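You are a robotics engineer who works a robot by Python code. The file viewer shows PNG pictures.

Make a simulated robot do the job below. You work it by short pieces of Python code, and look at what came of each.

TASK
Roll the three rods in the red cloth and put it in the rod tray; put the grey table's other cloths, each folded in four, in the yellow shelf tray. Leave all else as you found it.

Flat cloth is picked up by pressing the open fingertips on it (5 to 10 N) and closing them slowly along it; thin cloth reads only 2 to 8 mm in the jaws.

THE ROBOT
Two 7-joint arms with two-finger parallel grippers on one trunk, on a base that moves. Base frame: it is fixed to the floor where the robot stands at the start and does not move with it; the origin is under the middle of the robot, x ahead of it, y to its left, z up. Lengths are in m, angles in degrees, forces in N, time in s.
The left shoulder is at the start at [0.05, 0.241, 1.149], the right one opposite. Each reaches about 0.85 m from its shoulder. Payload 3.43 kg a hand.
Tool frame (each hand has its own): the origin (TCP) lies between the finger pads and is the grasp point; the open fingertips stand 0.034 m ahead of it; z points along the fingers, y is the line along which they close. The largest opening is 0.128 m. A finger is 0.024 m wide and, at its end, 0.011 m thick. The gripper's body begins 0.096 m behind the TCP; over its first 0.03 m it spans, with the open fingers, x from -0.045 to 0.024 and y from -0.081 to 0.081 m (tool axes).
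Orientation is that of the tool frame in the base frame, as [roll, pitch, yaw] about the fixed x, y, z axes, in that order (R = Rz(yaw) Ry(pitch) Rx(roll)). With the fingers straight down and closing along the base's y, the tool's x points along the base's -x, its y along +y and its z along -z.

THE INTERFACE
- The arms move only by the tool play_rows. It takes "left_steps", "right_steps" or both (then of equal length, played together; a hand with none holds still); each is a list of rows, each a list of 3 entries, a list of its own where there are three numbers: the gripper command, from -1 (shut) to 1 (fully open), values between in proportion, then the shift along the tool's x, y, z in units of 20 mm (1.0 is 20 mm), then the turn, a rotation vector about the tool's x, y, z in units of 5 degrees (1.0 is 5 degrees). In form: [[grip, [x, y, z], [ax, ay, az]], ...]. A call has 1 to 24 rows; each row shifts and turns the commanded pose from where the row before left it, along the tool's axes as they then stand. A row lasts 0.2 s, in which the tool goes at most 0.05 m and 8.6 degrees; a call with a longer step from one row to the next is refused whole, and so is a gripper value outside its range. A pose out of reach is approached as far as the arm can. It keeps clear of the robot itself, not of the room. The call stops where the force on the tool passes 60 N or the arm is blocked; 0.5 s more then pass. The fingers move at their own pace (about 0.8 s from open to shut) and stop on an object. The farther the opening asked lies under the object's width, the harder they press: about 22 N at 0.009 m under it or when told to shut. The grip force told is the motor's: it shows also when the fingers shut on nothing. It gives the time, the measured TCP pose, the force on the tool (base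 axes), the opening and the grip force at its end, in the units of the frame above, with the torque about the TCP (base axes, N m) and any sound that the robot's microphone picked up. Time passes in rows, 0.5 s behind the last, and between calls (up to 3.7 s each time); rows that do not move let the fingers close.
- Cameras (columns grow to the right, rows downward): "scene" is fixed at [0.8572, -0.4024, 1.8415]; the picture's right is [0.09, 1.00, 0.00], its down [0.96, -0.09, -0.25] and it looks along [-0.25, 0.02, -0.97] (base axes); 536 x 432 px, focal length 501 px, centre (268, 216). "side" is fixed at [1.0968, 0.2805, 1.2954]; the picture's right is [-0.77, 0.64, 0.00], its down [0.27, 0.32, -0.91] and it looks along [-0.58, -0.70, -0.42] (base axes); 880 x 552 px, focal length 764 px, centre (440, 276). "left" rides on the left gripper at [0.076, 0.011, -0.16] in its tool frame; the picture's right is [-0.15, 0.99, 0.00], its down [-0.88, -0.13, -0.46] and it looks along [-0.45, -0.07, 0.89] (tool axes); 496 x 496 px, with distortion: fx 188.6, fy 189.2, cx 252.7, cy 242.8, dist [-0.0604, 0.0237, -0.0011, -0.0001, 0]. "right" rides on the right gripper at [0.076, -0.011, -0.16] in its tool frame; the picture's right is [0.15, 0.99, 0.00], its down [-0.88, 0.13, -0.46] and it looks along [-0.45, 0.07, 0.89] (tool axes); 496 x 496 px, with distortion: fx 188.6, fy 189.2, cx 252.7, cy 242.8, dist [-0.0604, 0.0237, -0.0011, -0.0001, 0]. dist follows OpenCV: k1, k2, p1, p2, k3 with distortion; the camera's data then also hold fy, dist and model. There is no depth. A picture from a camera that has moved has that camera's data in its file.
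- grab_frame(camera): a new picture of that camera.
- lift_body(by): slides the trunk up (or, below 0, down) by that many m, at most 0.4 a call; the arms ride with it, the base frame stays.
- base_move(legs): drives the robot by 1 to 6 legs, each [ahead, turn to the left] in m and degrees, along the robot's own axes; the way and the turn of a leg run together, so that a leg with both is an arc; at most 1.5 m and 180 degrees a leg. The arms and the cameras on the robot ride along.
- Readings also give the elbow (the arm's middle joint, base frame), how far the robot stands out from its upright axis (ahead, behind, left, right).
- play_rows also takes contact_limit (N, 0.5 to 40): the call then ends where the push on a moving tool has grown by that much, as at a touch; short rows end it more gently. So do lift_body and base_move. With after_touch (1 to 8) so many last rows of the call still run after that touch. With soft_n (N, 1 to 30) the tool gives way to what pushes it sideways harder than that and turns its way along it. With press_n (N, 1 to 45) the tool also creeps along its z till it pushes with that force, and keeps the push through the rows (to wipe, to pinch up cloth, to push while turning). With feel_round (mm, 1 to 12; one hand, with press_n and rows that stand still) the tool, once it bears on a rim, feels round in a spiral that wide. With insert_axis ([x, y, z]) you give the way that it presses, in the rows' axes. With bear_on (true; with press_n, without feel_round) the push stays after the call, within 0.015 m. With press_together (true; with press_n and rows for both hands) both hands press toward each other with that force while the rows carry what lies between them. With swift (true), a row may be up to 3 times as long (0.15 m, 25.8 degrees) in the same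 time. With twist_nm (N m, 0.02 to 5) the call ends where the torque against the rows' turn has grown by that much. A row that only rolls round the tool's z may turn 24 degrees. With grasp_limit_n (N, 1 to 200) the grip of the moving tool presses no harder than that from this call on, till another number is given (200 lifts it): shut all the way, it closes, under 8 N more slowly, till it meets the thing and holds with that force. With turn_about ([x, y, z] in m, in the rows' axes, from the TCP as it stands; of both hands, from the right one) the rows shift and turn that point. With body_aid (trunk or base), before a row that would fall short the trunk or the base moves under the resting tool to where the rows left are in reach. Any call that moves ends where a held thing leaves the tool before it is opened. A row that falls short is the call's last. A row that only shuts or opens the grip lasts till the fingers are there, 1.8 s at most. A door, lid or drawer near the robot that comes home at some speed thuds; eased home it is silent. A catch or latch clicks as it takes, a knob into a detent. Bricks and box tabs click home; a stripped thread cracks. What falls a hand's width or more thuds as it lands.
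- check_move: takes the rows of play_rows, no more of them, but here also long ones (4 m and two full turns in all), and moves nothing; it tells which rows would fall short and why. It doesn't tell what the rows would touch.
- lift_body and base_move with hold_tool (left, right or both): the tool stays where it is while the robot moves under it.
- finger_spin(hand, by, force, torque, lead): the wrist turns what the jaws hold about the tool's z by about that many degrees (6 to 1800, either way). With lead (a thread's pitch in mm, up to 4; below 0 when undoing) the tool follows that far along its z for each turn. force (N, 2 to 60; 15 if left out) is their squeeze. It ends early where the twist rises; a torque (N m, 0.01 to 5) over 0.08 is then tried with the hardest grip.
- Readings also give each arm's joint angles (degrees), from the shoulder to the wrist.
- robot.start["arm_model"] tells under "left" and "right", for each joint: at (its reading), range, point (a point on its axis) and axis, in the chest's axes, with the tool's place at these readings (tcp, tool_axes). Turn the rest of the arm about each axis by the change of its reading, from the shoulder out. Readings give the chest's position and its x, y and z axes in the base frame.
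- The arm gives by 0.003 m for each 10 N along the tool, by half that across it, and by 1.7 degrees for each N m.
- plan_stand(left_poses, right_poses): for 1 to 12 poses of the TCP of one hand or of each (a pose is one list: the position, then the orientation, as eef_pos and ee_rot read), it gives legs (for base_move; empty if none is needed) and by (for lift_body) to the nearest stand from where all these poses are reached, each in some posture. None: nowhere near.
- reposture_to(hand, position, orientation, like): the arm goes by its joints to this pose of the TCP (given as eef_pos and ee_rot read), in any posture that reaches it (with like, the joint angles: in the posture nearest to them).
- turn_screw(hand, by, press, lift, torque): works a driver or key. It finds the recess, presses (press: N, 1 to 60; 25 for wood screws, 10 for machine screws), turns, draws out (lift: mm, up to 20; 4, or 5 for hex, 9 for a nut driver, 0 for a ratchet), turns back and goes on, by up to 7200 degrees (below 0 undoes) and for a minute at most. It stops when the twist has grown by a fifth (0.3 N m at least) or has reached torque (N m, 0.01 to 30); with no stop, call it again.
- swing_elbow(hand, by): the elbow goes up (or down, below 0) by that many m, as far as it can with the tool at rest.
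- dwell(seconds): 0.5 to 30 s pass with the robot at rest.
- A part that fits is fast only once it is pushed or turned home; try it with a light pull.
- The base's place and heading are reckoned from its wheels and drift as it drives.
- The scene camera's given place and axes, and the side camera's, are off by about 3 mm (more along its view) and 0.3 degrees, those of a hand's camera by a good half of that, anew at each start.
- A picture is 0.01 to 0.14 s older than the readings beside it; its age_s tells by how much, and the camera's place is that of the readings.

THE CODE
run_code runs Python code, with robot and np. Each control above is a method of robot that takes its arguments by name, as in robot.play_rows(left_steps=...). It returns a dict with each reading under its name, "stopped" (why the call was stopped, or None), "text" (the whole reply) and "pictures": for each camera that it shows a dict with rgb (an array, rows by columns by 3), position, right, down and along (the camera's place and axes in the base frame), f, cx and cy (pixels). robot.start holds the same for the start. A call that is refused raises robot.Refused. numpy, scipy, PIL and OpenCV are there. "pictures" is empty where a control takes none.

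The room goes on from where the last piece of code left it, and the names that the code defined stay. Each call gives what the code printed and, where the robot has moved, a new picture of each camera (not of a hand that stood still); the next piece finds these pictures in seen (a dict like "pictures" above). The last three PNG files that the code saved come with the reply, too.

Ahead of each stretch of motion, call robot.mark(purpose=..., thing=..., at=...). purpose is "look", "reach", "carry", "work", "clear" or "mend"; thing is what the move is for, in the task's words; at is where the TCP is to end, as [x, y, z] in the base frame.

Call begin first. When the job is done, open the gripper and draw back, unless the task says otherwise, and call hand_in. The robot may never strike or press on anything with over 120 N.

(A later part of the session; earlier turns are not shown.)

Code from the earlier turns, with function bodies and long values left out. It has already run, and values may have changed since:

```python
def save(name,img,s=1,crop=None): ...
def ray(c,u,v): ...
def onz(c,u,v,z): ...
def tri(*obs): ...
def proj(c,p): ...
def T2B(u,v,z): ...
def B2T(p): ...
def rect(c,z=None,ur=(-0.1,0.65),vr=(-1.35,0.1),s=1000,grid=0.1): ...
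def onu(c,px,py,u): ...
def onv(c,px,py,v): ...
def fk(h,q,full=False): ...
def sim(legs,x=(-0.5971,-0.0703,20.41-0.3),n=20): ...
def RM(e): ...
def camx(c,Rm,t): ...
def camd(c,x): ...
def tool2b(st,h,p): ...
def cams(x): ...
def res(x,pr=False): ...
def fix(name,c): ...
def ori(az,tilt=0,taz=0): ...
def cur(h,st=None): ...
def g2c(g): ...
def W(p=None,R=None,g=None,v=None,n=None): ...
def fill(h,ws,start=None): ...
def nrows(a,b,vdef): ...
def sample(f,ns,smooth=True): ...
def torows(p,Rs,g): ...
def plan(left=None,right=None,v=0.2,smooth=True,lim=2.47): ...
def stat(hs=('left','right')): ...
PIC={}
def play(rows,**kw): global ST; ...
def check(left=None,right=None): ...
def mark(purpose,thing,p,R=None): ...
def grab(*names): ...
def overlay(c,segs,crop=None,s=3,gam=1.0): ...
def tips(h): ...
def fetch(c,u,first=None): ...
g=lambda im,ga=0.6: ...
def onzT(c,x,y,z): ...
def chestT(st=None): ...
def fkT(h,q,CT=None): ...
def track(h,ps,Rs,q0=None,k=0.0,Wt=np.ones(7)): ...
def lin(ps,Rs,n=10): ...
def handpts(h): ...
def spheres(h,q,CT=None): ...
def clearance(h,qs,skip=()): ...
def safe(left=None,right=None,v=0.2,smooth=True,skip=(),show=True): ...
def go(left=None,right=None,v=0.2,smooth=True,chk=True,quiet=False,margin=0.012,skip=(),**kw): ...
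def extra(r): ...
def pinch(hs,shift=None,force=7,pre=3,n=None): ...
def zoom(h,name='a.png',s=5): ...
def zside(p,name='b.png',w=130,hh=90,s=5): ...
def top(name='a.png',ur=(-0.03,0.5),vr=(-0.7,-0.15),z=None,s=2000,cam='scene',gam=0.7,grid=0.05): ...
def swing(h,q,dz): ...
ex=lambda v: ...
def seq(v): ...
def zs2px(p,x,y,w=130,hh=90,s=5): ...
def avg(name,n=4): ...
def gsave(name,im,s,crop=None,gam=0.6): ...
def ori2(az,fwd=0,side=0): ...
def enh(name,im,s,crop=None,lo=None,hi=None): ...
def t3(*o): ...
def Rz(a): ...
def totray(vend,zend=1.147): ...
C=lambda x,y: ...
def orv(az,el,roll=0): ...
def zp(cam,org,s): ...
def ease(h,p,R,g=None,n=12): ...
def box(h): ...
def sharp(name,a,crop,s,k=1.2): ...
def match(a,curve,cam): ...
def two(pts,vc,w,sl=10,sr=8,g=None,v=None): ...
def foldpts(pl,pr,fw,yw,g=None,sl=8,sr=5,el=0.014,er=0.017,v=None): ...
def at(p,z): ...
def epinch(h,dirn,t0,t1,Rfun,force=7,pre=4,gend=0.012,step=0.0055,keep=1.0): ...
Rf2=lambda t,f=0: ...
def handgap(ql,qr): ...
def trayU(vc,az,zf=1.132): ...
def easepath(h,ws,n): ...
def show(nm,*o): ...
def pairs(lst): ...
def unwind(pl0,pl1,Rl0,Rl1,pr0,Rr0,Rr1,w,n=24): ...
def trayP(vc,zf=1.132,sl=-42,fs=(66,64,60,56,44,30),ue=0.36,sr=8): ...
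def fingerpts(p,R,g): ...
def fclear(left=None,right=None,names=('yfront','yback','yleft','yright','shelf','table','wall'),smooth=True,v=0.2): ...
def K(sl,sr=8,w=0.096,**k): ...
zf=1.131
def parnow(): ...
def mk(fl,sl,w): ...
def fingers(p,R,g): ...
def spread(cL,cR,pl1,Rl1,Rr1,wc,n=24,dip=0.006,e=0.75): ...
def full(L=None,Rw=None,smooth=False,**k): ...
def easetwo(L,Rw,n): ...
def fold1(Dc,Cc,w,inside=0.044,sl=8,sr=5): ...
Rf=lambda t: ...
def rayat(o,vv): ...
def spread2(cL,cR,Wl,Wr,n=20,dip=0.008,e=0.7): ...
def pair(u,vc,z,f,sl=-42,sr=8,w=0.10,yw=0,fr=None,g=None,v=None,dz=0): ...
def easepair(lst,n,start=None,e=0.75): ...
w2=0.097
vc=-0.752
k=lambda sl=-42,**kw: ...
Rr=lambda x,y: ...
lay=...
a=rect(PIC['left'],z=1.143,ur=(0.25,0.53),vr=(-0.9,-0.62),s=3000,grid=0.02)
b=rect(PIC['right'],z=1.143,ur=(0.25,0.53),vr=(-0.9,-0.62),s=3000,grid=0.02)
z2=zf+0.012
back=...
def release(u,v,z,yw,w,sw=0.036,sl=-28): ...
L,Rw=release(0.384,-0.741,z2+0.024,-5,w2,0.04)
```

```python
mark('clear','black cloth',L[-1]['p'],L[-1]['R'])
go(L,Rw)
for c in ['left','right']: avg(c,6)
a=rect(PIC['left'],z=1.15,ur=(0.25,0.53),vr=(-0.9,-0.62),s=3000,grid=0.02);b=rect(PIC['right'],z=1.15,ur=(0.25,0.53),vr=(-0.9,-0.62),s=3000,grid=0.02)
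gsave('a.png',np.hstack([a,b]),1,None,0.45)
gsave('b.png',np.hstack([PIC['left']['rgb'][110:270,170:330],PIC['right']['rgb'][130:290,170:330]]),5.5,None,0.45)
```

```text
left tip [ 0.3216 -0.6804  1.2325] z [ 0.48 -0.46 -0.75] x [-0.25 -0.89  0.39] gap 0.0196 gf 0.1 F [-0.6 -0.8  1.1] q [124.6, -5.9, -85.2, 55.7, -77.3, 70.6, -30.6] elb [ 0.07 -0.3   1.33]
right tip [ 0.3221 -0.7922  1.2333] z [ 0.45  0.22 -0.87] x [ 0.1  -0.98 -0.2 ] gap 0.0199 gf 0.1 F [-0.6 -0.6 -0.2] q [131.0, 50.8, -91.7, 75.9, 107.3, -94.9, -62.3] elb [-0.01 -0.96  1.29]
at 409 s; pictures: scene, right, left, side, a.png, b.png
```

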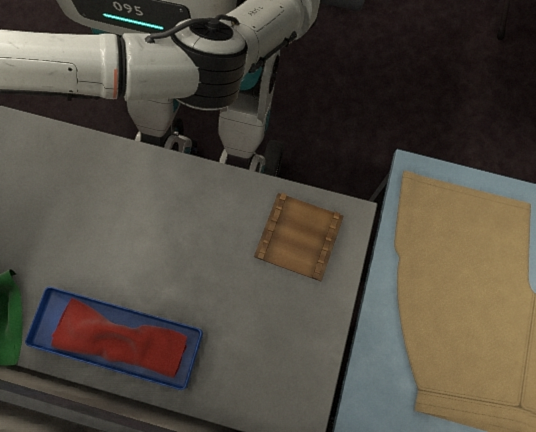

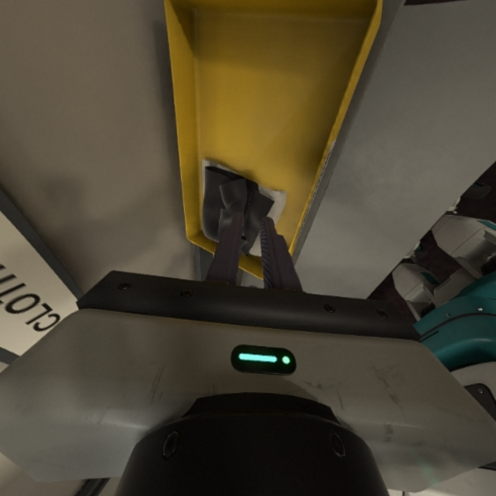

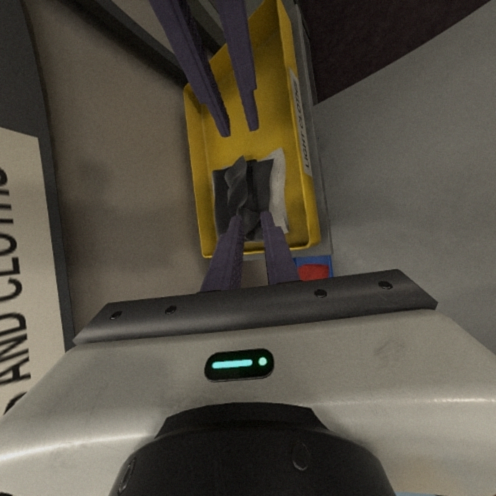

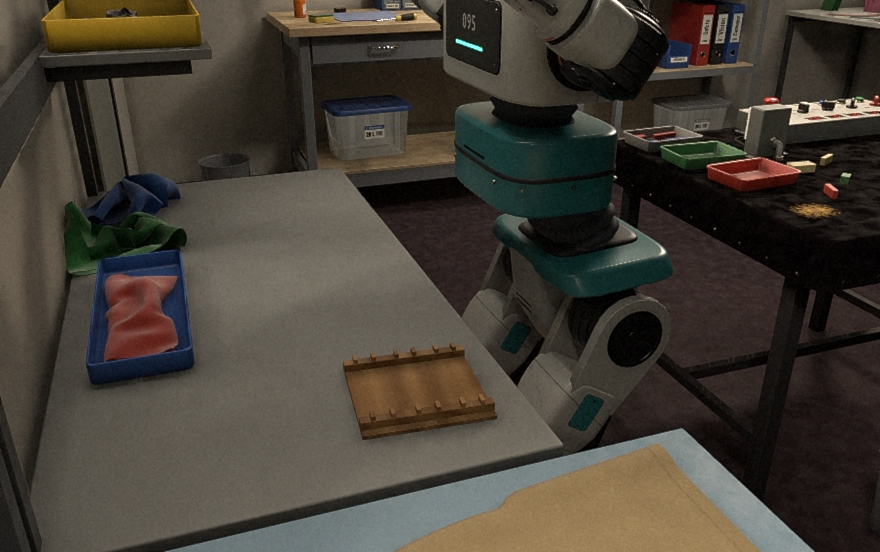

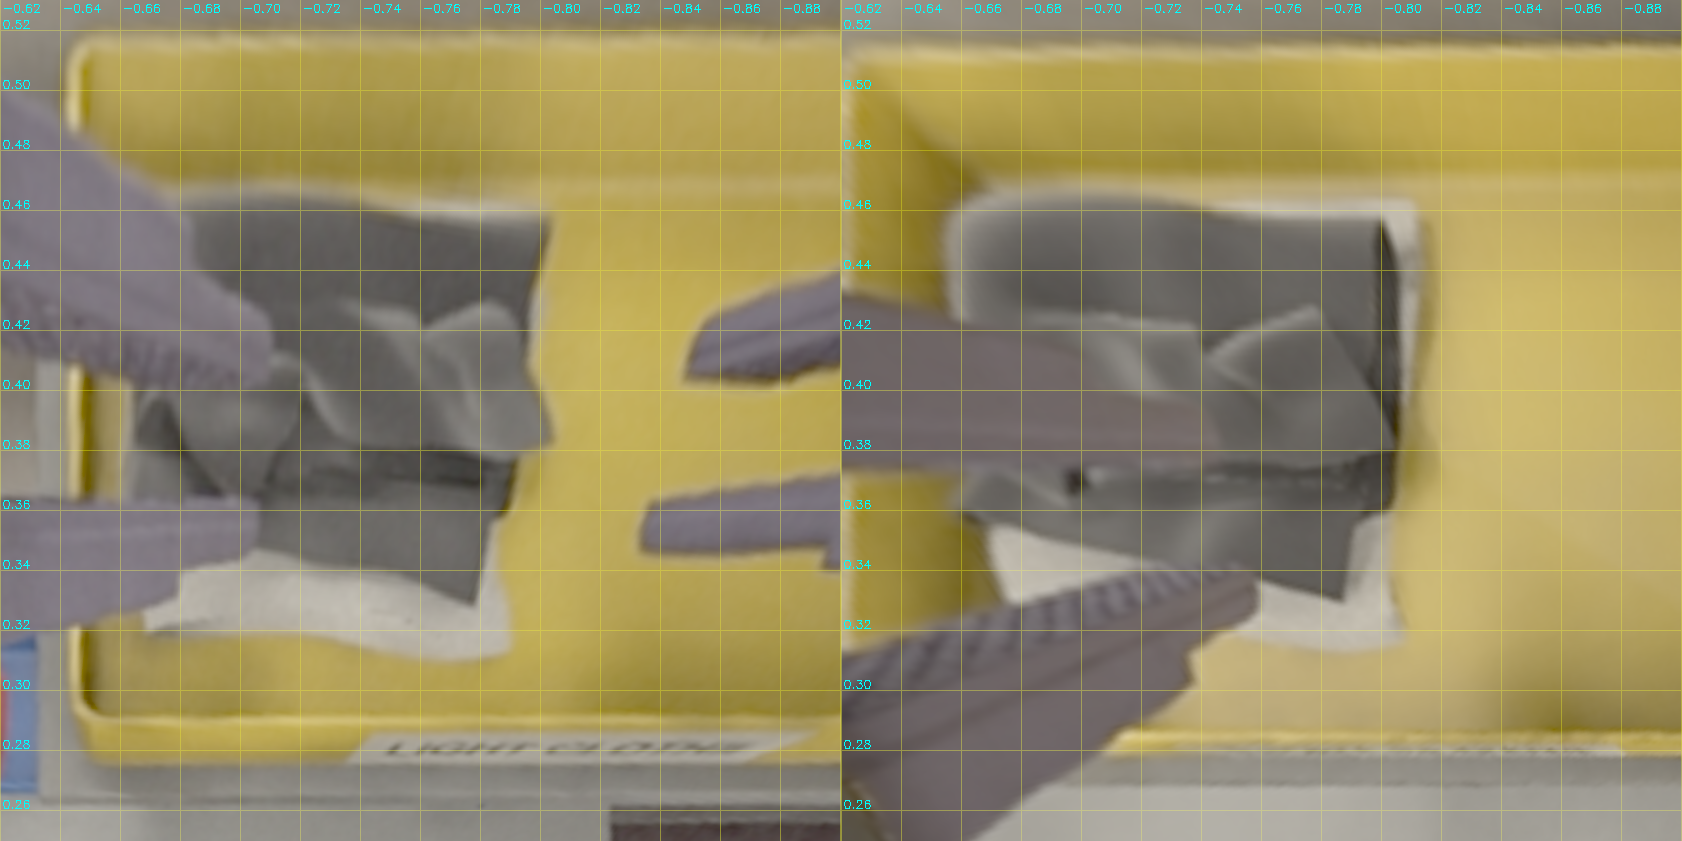

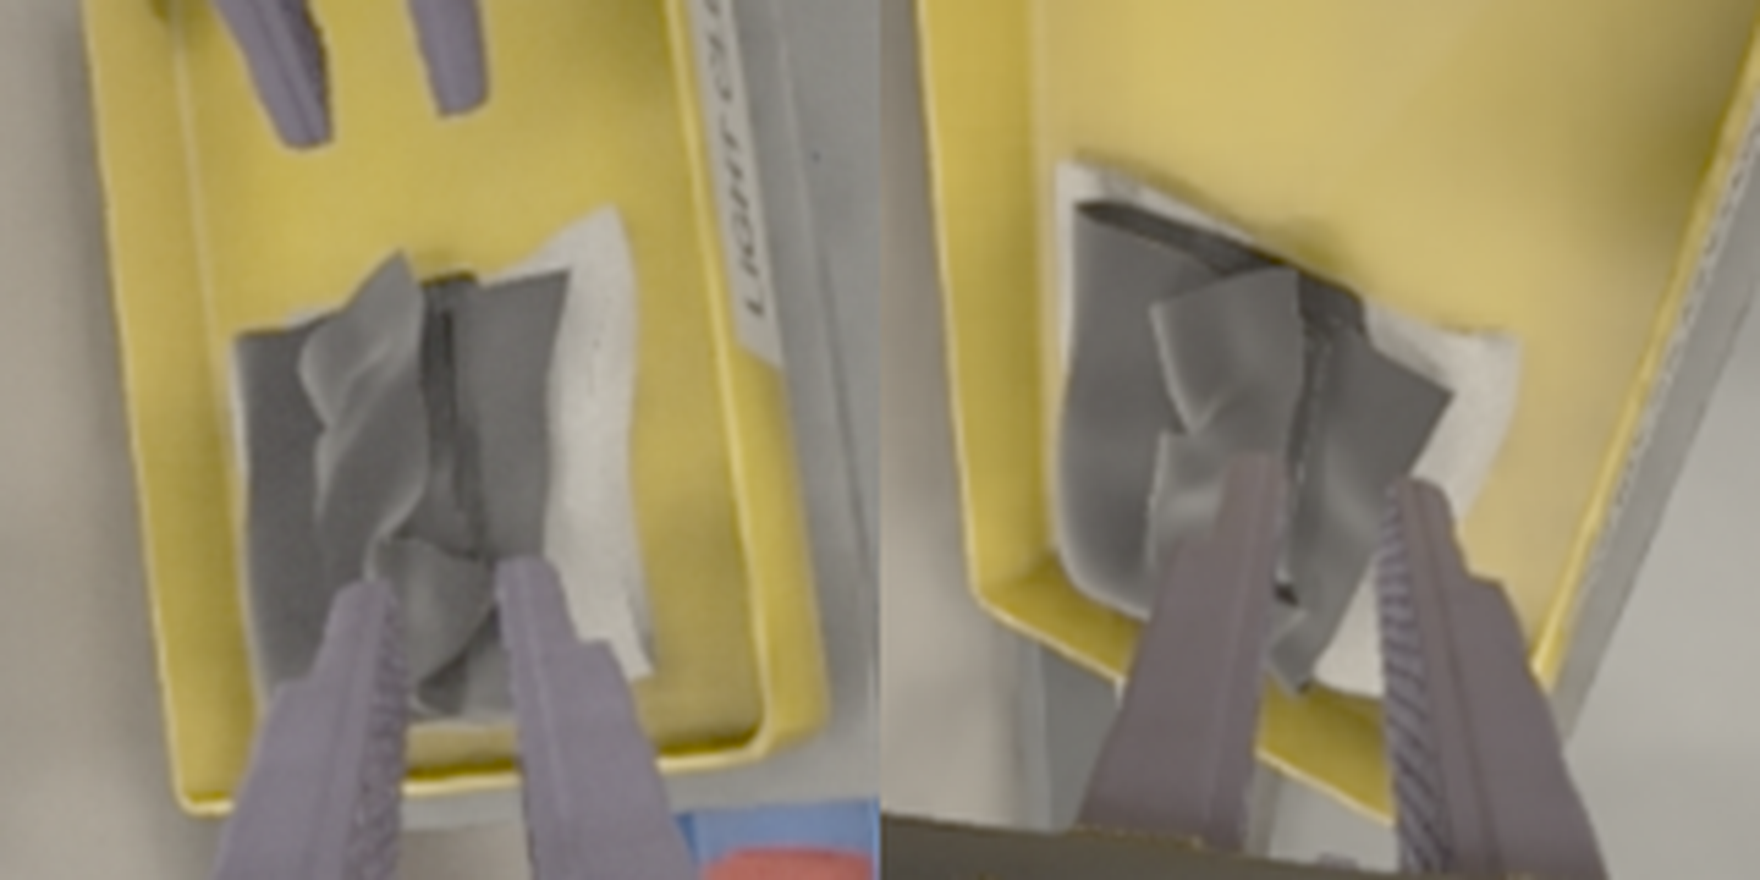

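```python
Lc=zp('left',(170,110),5.5);Rr=lambda x,y:('right',170+(x-880)/5.5,130+y/5.5)
for nm,a,b in [('flap corner',(403,250),(1297,268)),('pleat right',(302,365),(1152,305)),('notch',(330,428),(1190,430)),('fold right',(238,338),(1078,205)),('free corner',(570,270),(1452,392)),('under',(470,275),(1358,298)),('white c',(612,207),(1520,340))]:
    print(nm,t3(Lc(*a),Rr(*b)))
er=[(1297,268),(1302,320),(1302,380),(1290,420),(1283,460)]
for q in [(420,300),(425,370),(428,450),(410,505)]: print('edge',q,match(Lc(*q),er,Rr))
for c in ['left','right','side']: avg(c,10)
sharp('a.png',PIC['left']['rgb']**0.4,(205,145,295,245),10,1.0)
sharp('b.png',PIC['right']['rgb']**0.4,(195,150,295,265),9,1.0)
sharp('c.png',PIC['side']['rgb']**0.5,(40,0,210,50),9,0.6)
```

```text
flap corner (array([ 0.3816, -0.8044,  1.1495]), np.float64(0.0006))
pleat right (array([ 0.4237, -0.7815,  1.1548]), np.float64(0.0002))
notch (array([ 0.402 , -0.7536,  1.1668]), np.float64(0.0018))
fold right (array([ 0.4539, -0.8013,  1.1517]), np.float64(0.0))
free corner (array([ 0.3331, -0.7825,  1.1405]), np.float64(0.0002))
under (array([ 0.3687, -0.796 ,  1.1351]), np.float64(0.0004))
white c (array([ 0.3215, -0.7991,  1.1316]), np.float64(0.0004))
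edge (420, 300) (array([ 0.3675, -0.7799,  1.1645]), np.float64(0.0001), array([1300.,  387.]))
edge (425, 370) (array([ 0.3702, -0.7612,  1.1628]), np.float64(0.0), array([1286.,  442.]))
edge (428, 450) (array([ 0.3804, -0.7441,  1.1484]), np.float64(0.0022), array([1283.,  460.]))
edge (410, 505) (array([ 0.3919, -0.7333,  1.1372]), np.float64(0.0074), array([1283.,  460.]))
at 409 s; pictures: a.png, b.png, c.png
```

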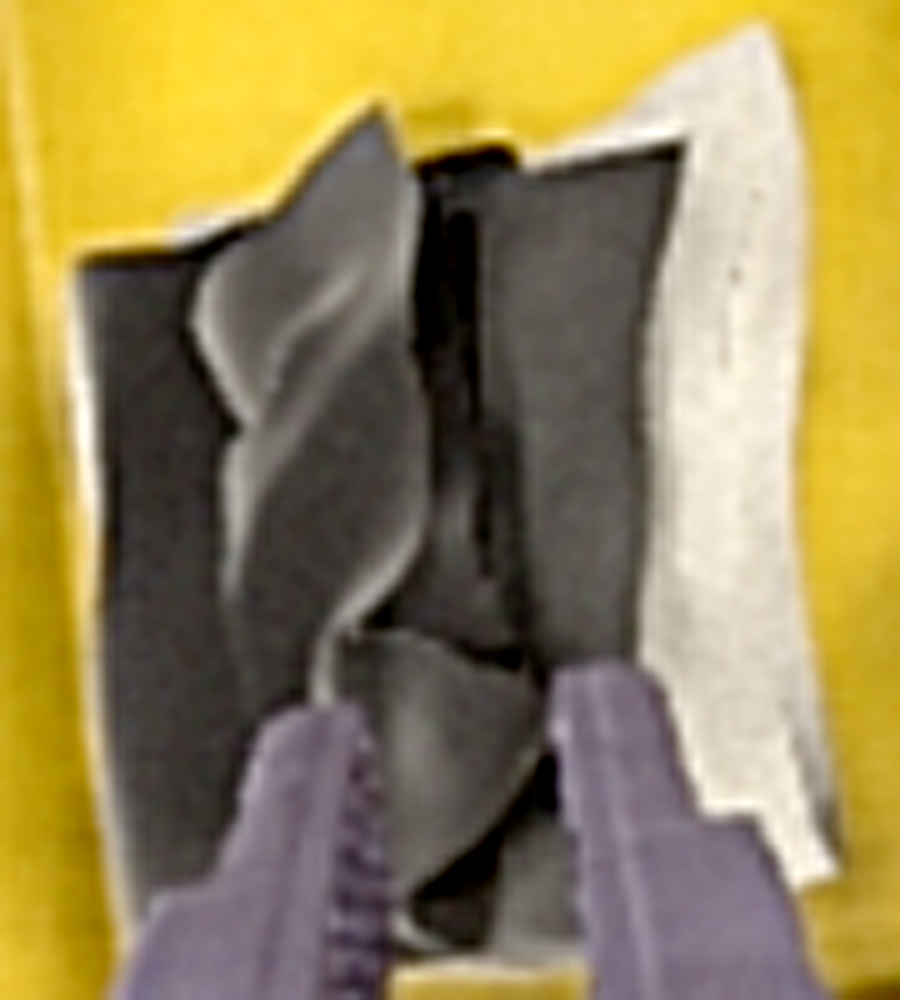

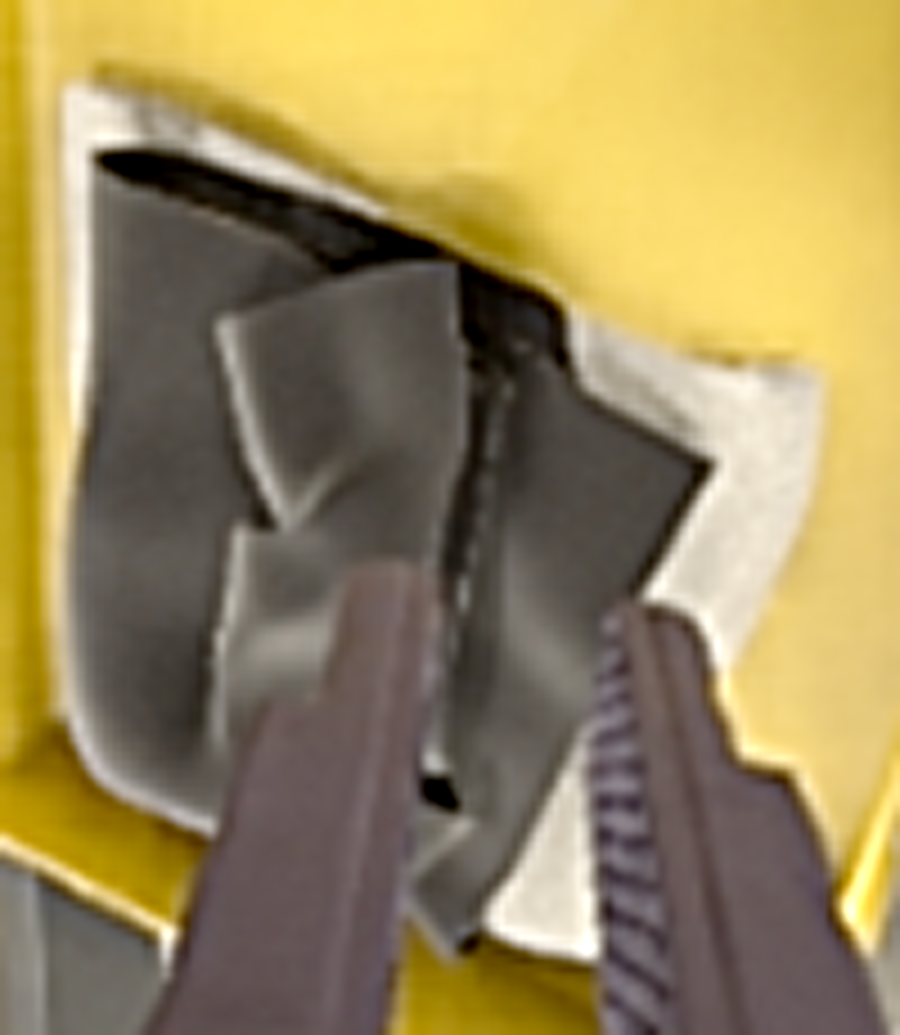

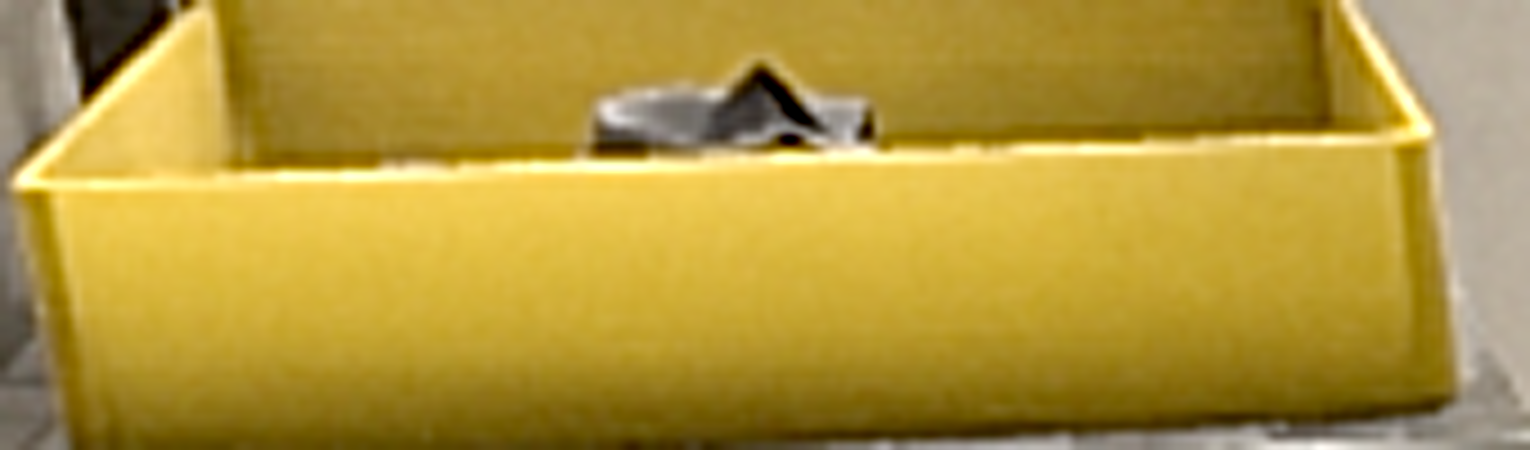

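```python
def stroke(zl,zr):
    L=[W((0.39,-0.69,1.215),ori2(-90,38,-29),0.006,n=3),W((0.438,-0.70,1.19),ori2(-90,42,-30),0.0,n=3),W((0.443,-0.702,zl+0.004),ori2(-90,41,-29),0.0,n=2),W((0.41,-0.70,zl),ori2(-90,36,-28),0.0,n=3),W((0.37,-0.695,zl-0.003),ori2(-90,31,-27),0.0,n=3),W((0.333,-0.692,zl-0.004),ori2(-90,27,-26),0.0,n=3),W((0.325,-0.69,zl+0.025),ori2(-90,29,-27),0.0,n=2),W((0.315,-0.682,1.232),ori2(-90,33,-28),0.02,n=3)]
    Rw=[W((0.39,-0.785,1.215),ori2(-90,28,14),0.006,n=3),W((0.436,-0.782,1.19),ori2(-90,26,15),0.0,n=3),W((0.443,-0.78,zr+0.004),ori2(-90,23,15),0.0,n=2),W((0.41,-0.778,zr),ori2(-90,19,15),0.0,n=3),W((0.37,-0.776,zr-0.002),ori2(-90,15,15),0.0,n=3),W((0.325,-0.775,zr-0.004),ori2(-90,13,15),0.0,n=3),W((0.318,-0.778,zr+0.028),ori2(-90,19,15),0.0,n=2),W((0.315,-0.792,1.232),ori2(-90,28,13),0.02,n=3)]
    return L,Rw
L,Rw=stroke(1.164,1.156);full(L,Rw,smooth=True);fclear(L,Rw)
rows,SM=plan(L,Rw)
for h in SM: print(h,[round(float(fingerpts(p,R,g)[:,2].min()),3) for p,R,g in zip(*SM[h])][7:19])
```

```text
left 22 rows; end q [124.  -5. -84.  58. -78.  70. -29.] elbow [ 0.07 -0.3   1.33] {'yfront': (0.036, 9, 'hand'), 'yleft': (0.031, 7, 'hand')}
right 22 rows; end q [ 122.   52.  -77.   79.  101. -100.  -60.] elbow [-0.   -0.97  1.27] {'wall': (0.05, 7, 'hand'), 'rail2': (0.032, 6, 'hand')}
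22 rows: left hand would fall short: row 5, 7, 8, 9 (row 5: the arm would meet the robot's body; short by 0.005 m and 0.0 degrees; another posture of the arm reaches the last pose; with body_aid the robot looks for a place from which the rows are in reach)
handgap 0.082
fingers {'left': {'yleft': (0.0148, 17), 'yback': (0.0279, 8), 'shelf': (0.0232, 16), 'yfront': (0.0185, 17)}, 'right': {'yback': (0.0287, 8), 'shelf': (0.0195, 17), 'yfront': (0.0158, 17)}}
left [1.166, 1.156, 1.155, 1.154, 1.153, 1.152, 1.151, 1.151, 1.15, 1.15, 1.15, 1.161]
right [1.166, 1.153, 1.151, 1.15, 1.149, 1.149, 1.149, 1.148, 1.147, 1.147, 1.146, 1.158]
at 409 s; pictures: scene, side
```

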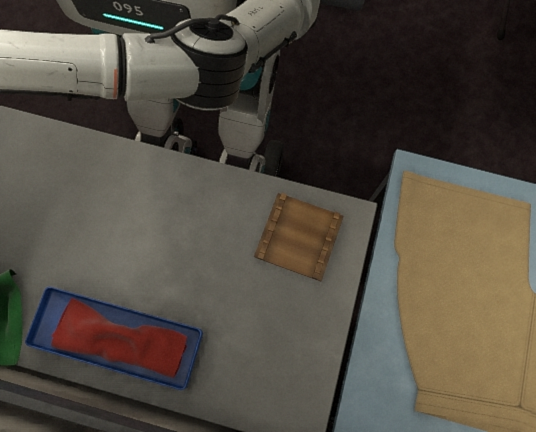

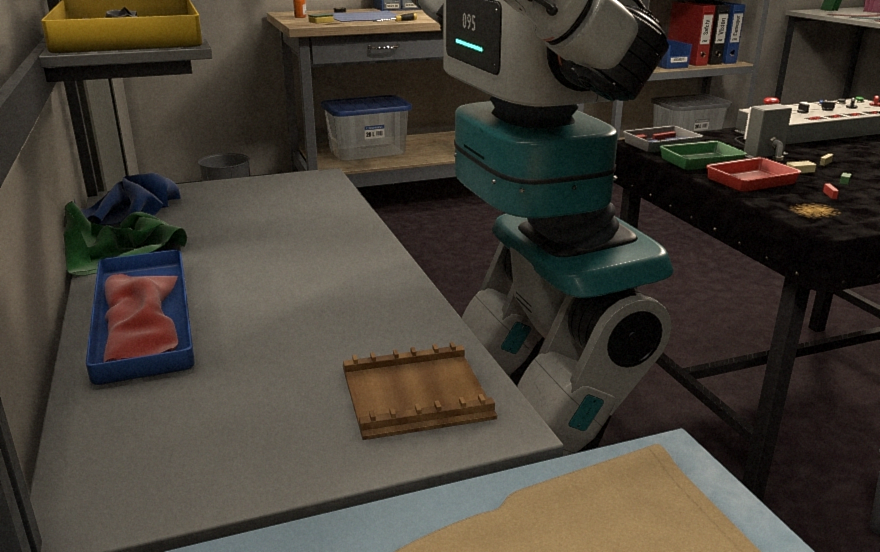

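```python
L,Rw=stroke(1.165,1.156)
for i,(u,f,s) in enumerate([(0.39,40,-31),(0.435,46,-33),(0.44,45,-33),(0.41,39,-31),(0.37,32,-28)]):
    L[i]['p'][0]=u;L[i]['R']=ori2(-90,f,s)
full(L,Rw,smooth=True);fclear(L,Rw)
mark('mend','black cloth',Rw[5]['p'],Rw[5]['R'])
go(L,Rw)
for c in ['left','right','side']: avg(c,8)
a=rect(PIC['left'],z=1.15,ur=(0.25,0.53),vr=(-0.9,-0.62),s=3000,grid=0.02);b=rect(PIC['right'],z=1.15,ur=(0.25,0.53),vr=(-0.9,-0.62),s=3000,grid=0.02)
gsave('a.png',np.hstack([a,b]),1,None,0.45)
sharp('b.png',np.hstack([PIC['left']['rgb'][140:260,195:305],PIC['right']['rgb'][145:265,190:300]])**0.4,(0,0,220,120),8,0.8)
```

```text
left 22 rows; end q [124.  -5. -85.  58. -78.  70. -29.] elbow [ 0.07 -0.3   1.33] {'shelf': (0.055, 7, 'hand'), 'yfront': (0.026, 7, 'hand'), 'yleft': (0.024, 7, 'hand')}
right 22 rows; end q [ 122.   52.  -77.   79.  101. -100.  -60.] elbow [-0.   -0.97  1.27] {'wall': (0.05, 7, 'hand'), 'rail2': (0.032, 6, 'hand')}
22 rows: every row is in reach
handgap 0.083
fingers {'left': {'yleft': (0.0153, 16), 'shelf': (0.0241, 16), 'yfront': (0.019, 17)}, 'right': {'yback': (0.0287, 8), 'shelf': (0.0195, 17), 'yfront': (0.0158, 17)}}
left tip [ 0.3155 -0.683   1.2315] z [ 0.48 -0.47 -0.74] x [-0.26 -0.88  0.4 ] gap 0.0199 gf 0.0 F [-0.5  0.   1.1] q [124.0, -5.0, -84.0, 58.0, -78.5, 70.2, -29.6] elb [ 0.07 -0.3   1.32]
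right tip [ 0.315  -0.7911  1.2321] z [ 0.46  0.23 -0.86] x [ 0.11 -0.97 -0.2 ] gap 0.0196 gf 0.1 F [ 0.6  1.2 -1.1] q [130.3, 52.6, -89.7, 78.8, 106.8, -95.0, -60.7] elb [-0.02 -0.97  1.28]
at 414 s; pictures: scene, right, left, side, a.png, b.png
```

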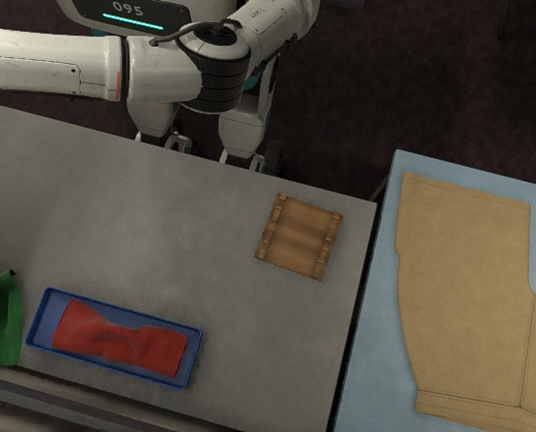

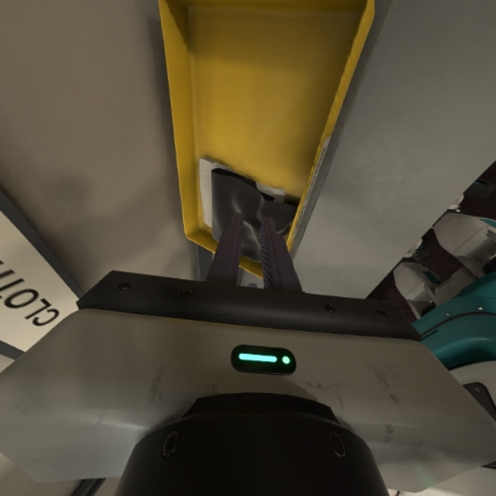

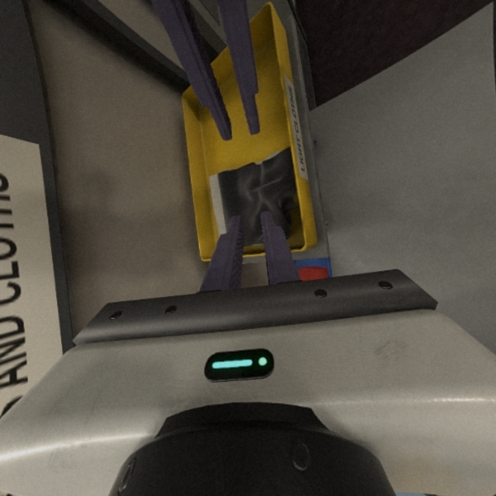

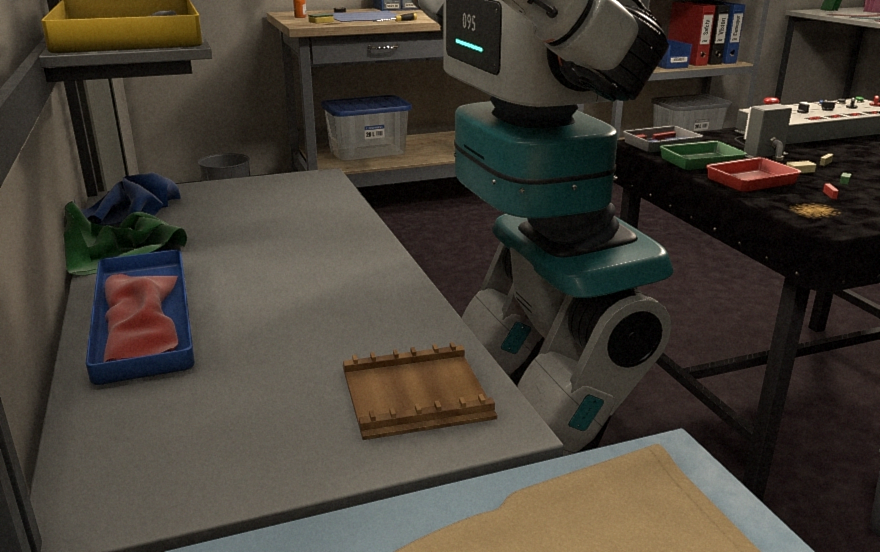

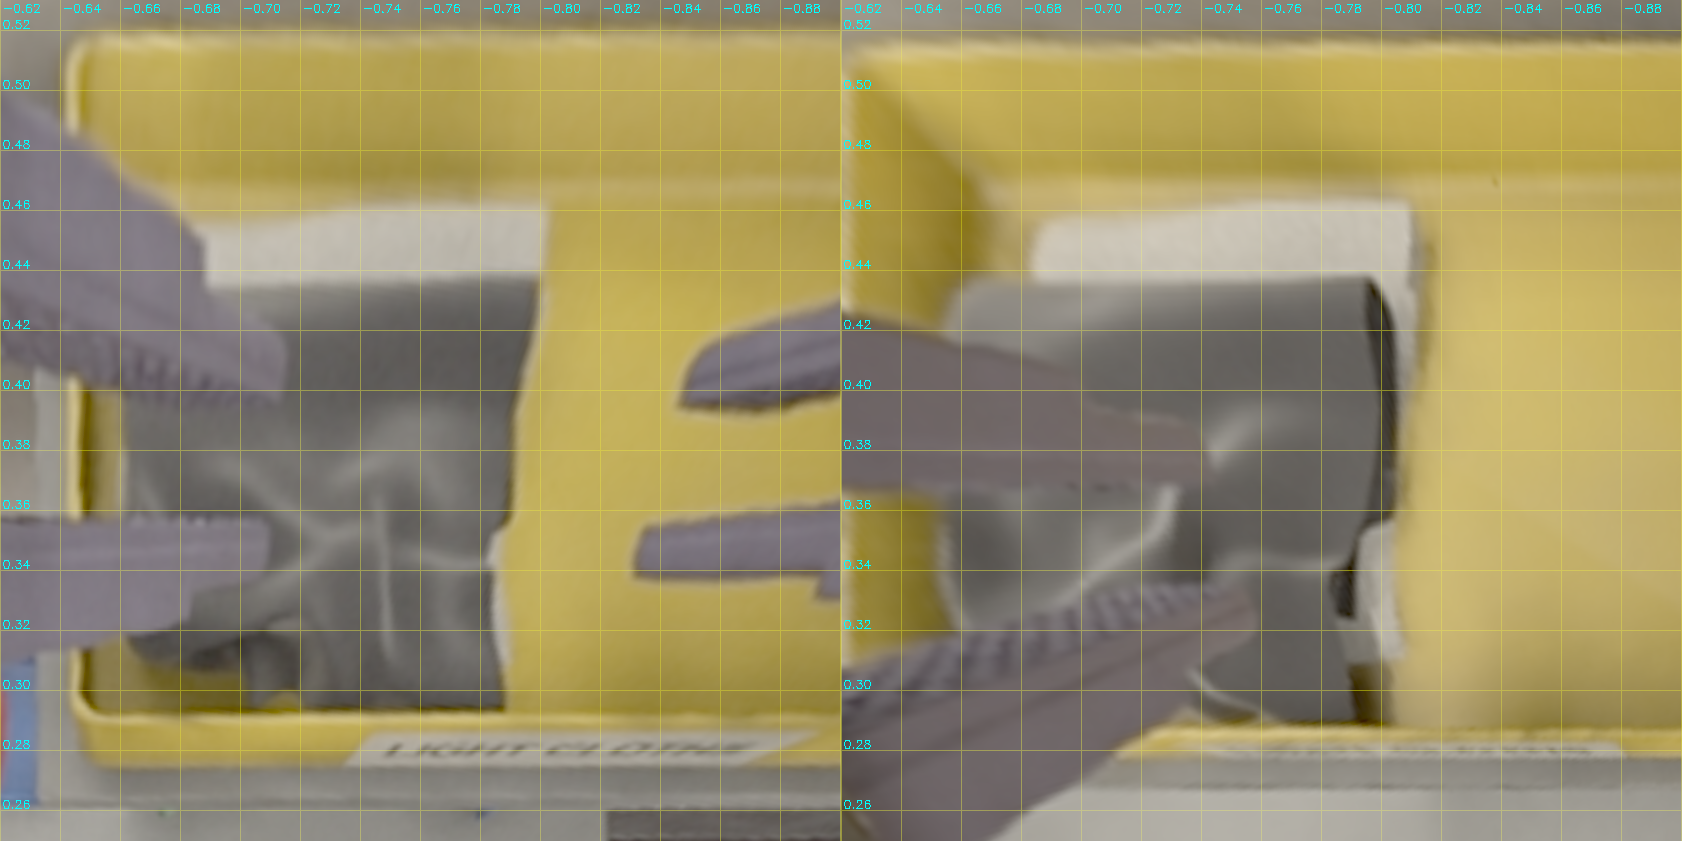

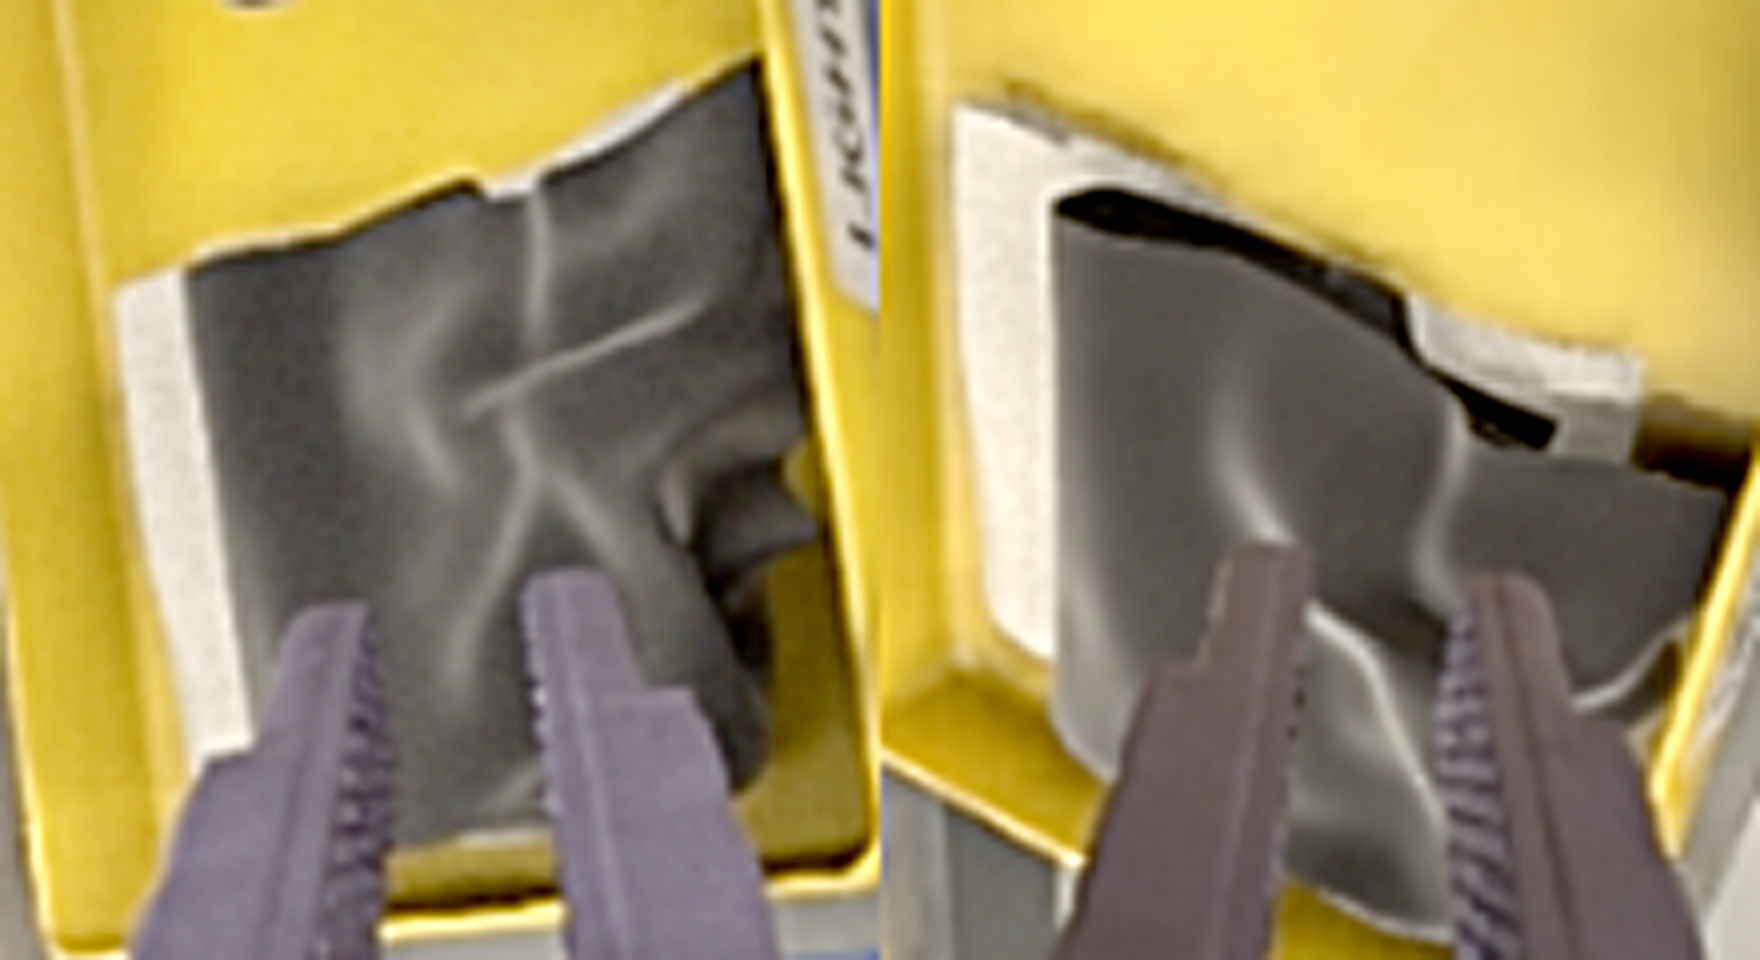

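```python
for c in ['left','right','side']: avg(c,20)
sharp('a.png',PIC['left']['rgb']**0.35,(255,175,310,255),13,1.2)
sharp('b.png',PIC['right']['rgb']**0.35,(245,195,305,280),12,1.2)
sharp('c.png',PIC['side']['rgb']**0.5,(100,0,210,35),14,0.6)
Lc=zp('left',(195,140),8)
for nm,q in [('flap tip',(815,530)),('arch',(665,480)),('spine end',(765,770)),('edge',(805,430))]:
    print(nm,[B2T(onz(PIC['left'],*Lc(*q)[1:],z)).round(3) for z in (1.135,1.15,1.165)])
```

```text
flap tip [array([ 0.302, -0.708,  1.135]), array([ 0.296, -0.705,  1.15 ]), array([ 0.29 , -0.702,  1.165])]
arch [array([ 0.331, -0.725,  1.135]), array([ 0.323, -0.721,  1.15 ]), array([ 0.315, -0.717,  1.165])]
spine end [array([ 0.318, -0.666,  1.135]), array([ 0.311, -0.666,  1.15 ]), array([ 0.304, -0.665,  1.165])]
edge [array([ 0.301, -0.726,  1.135]), array([ 0.295, -0.722,  1.15 ]), array([ 0.289, -0.718,  1.165])]
at 414 s; pictures: a.png, b.png, c.png
```

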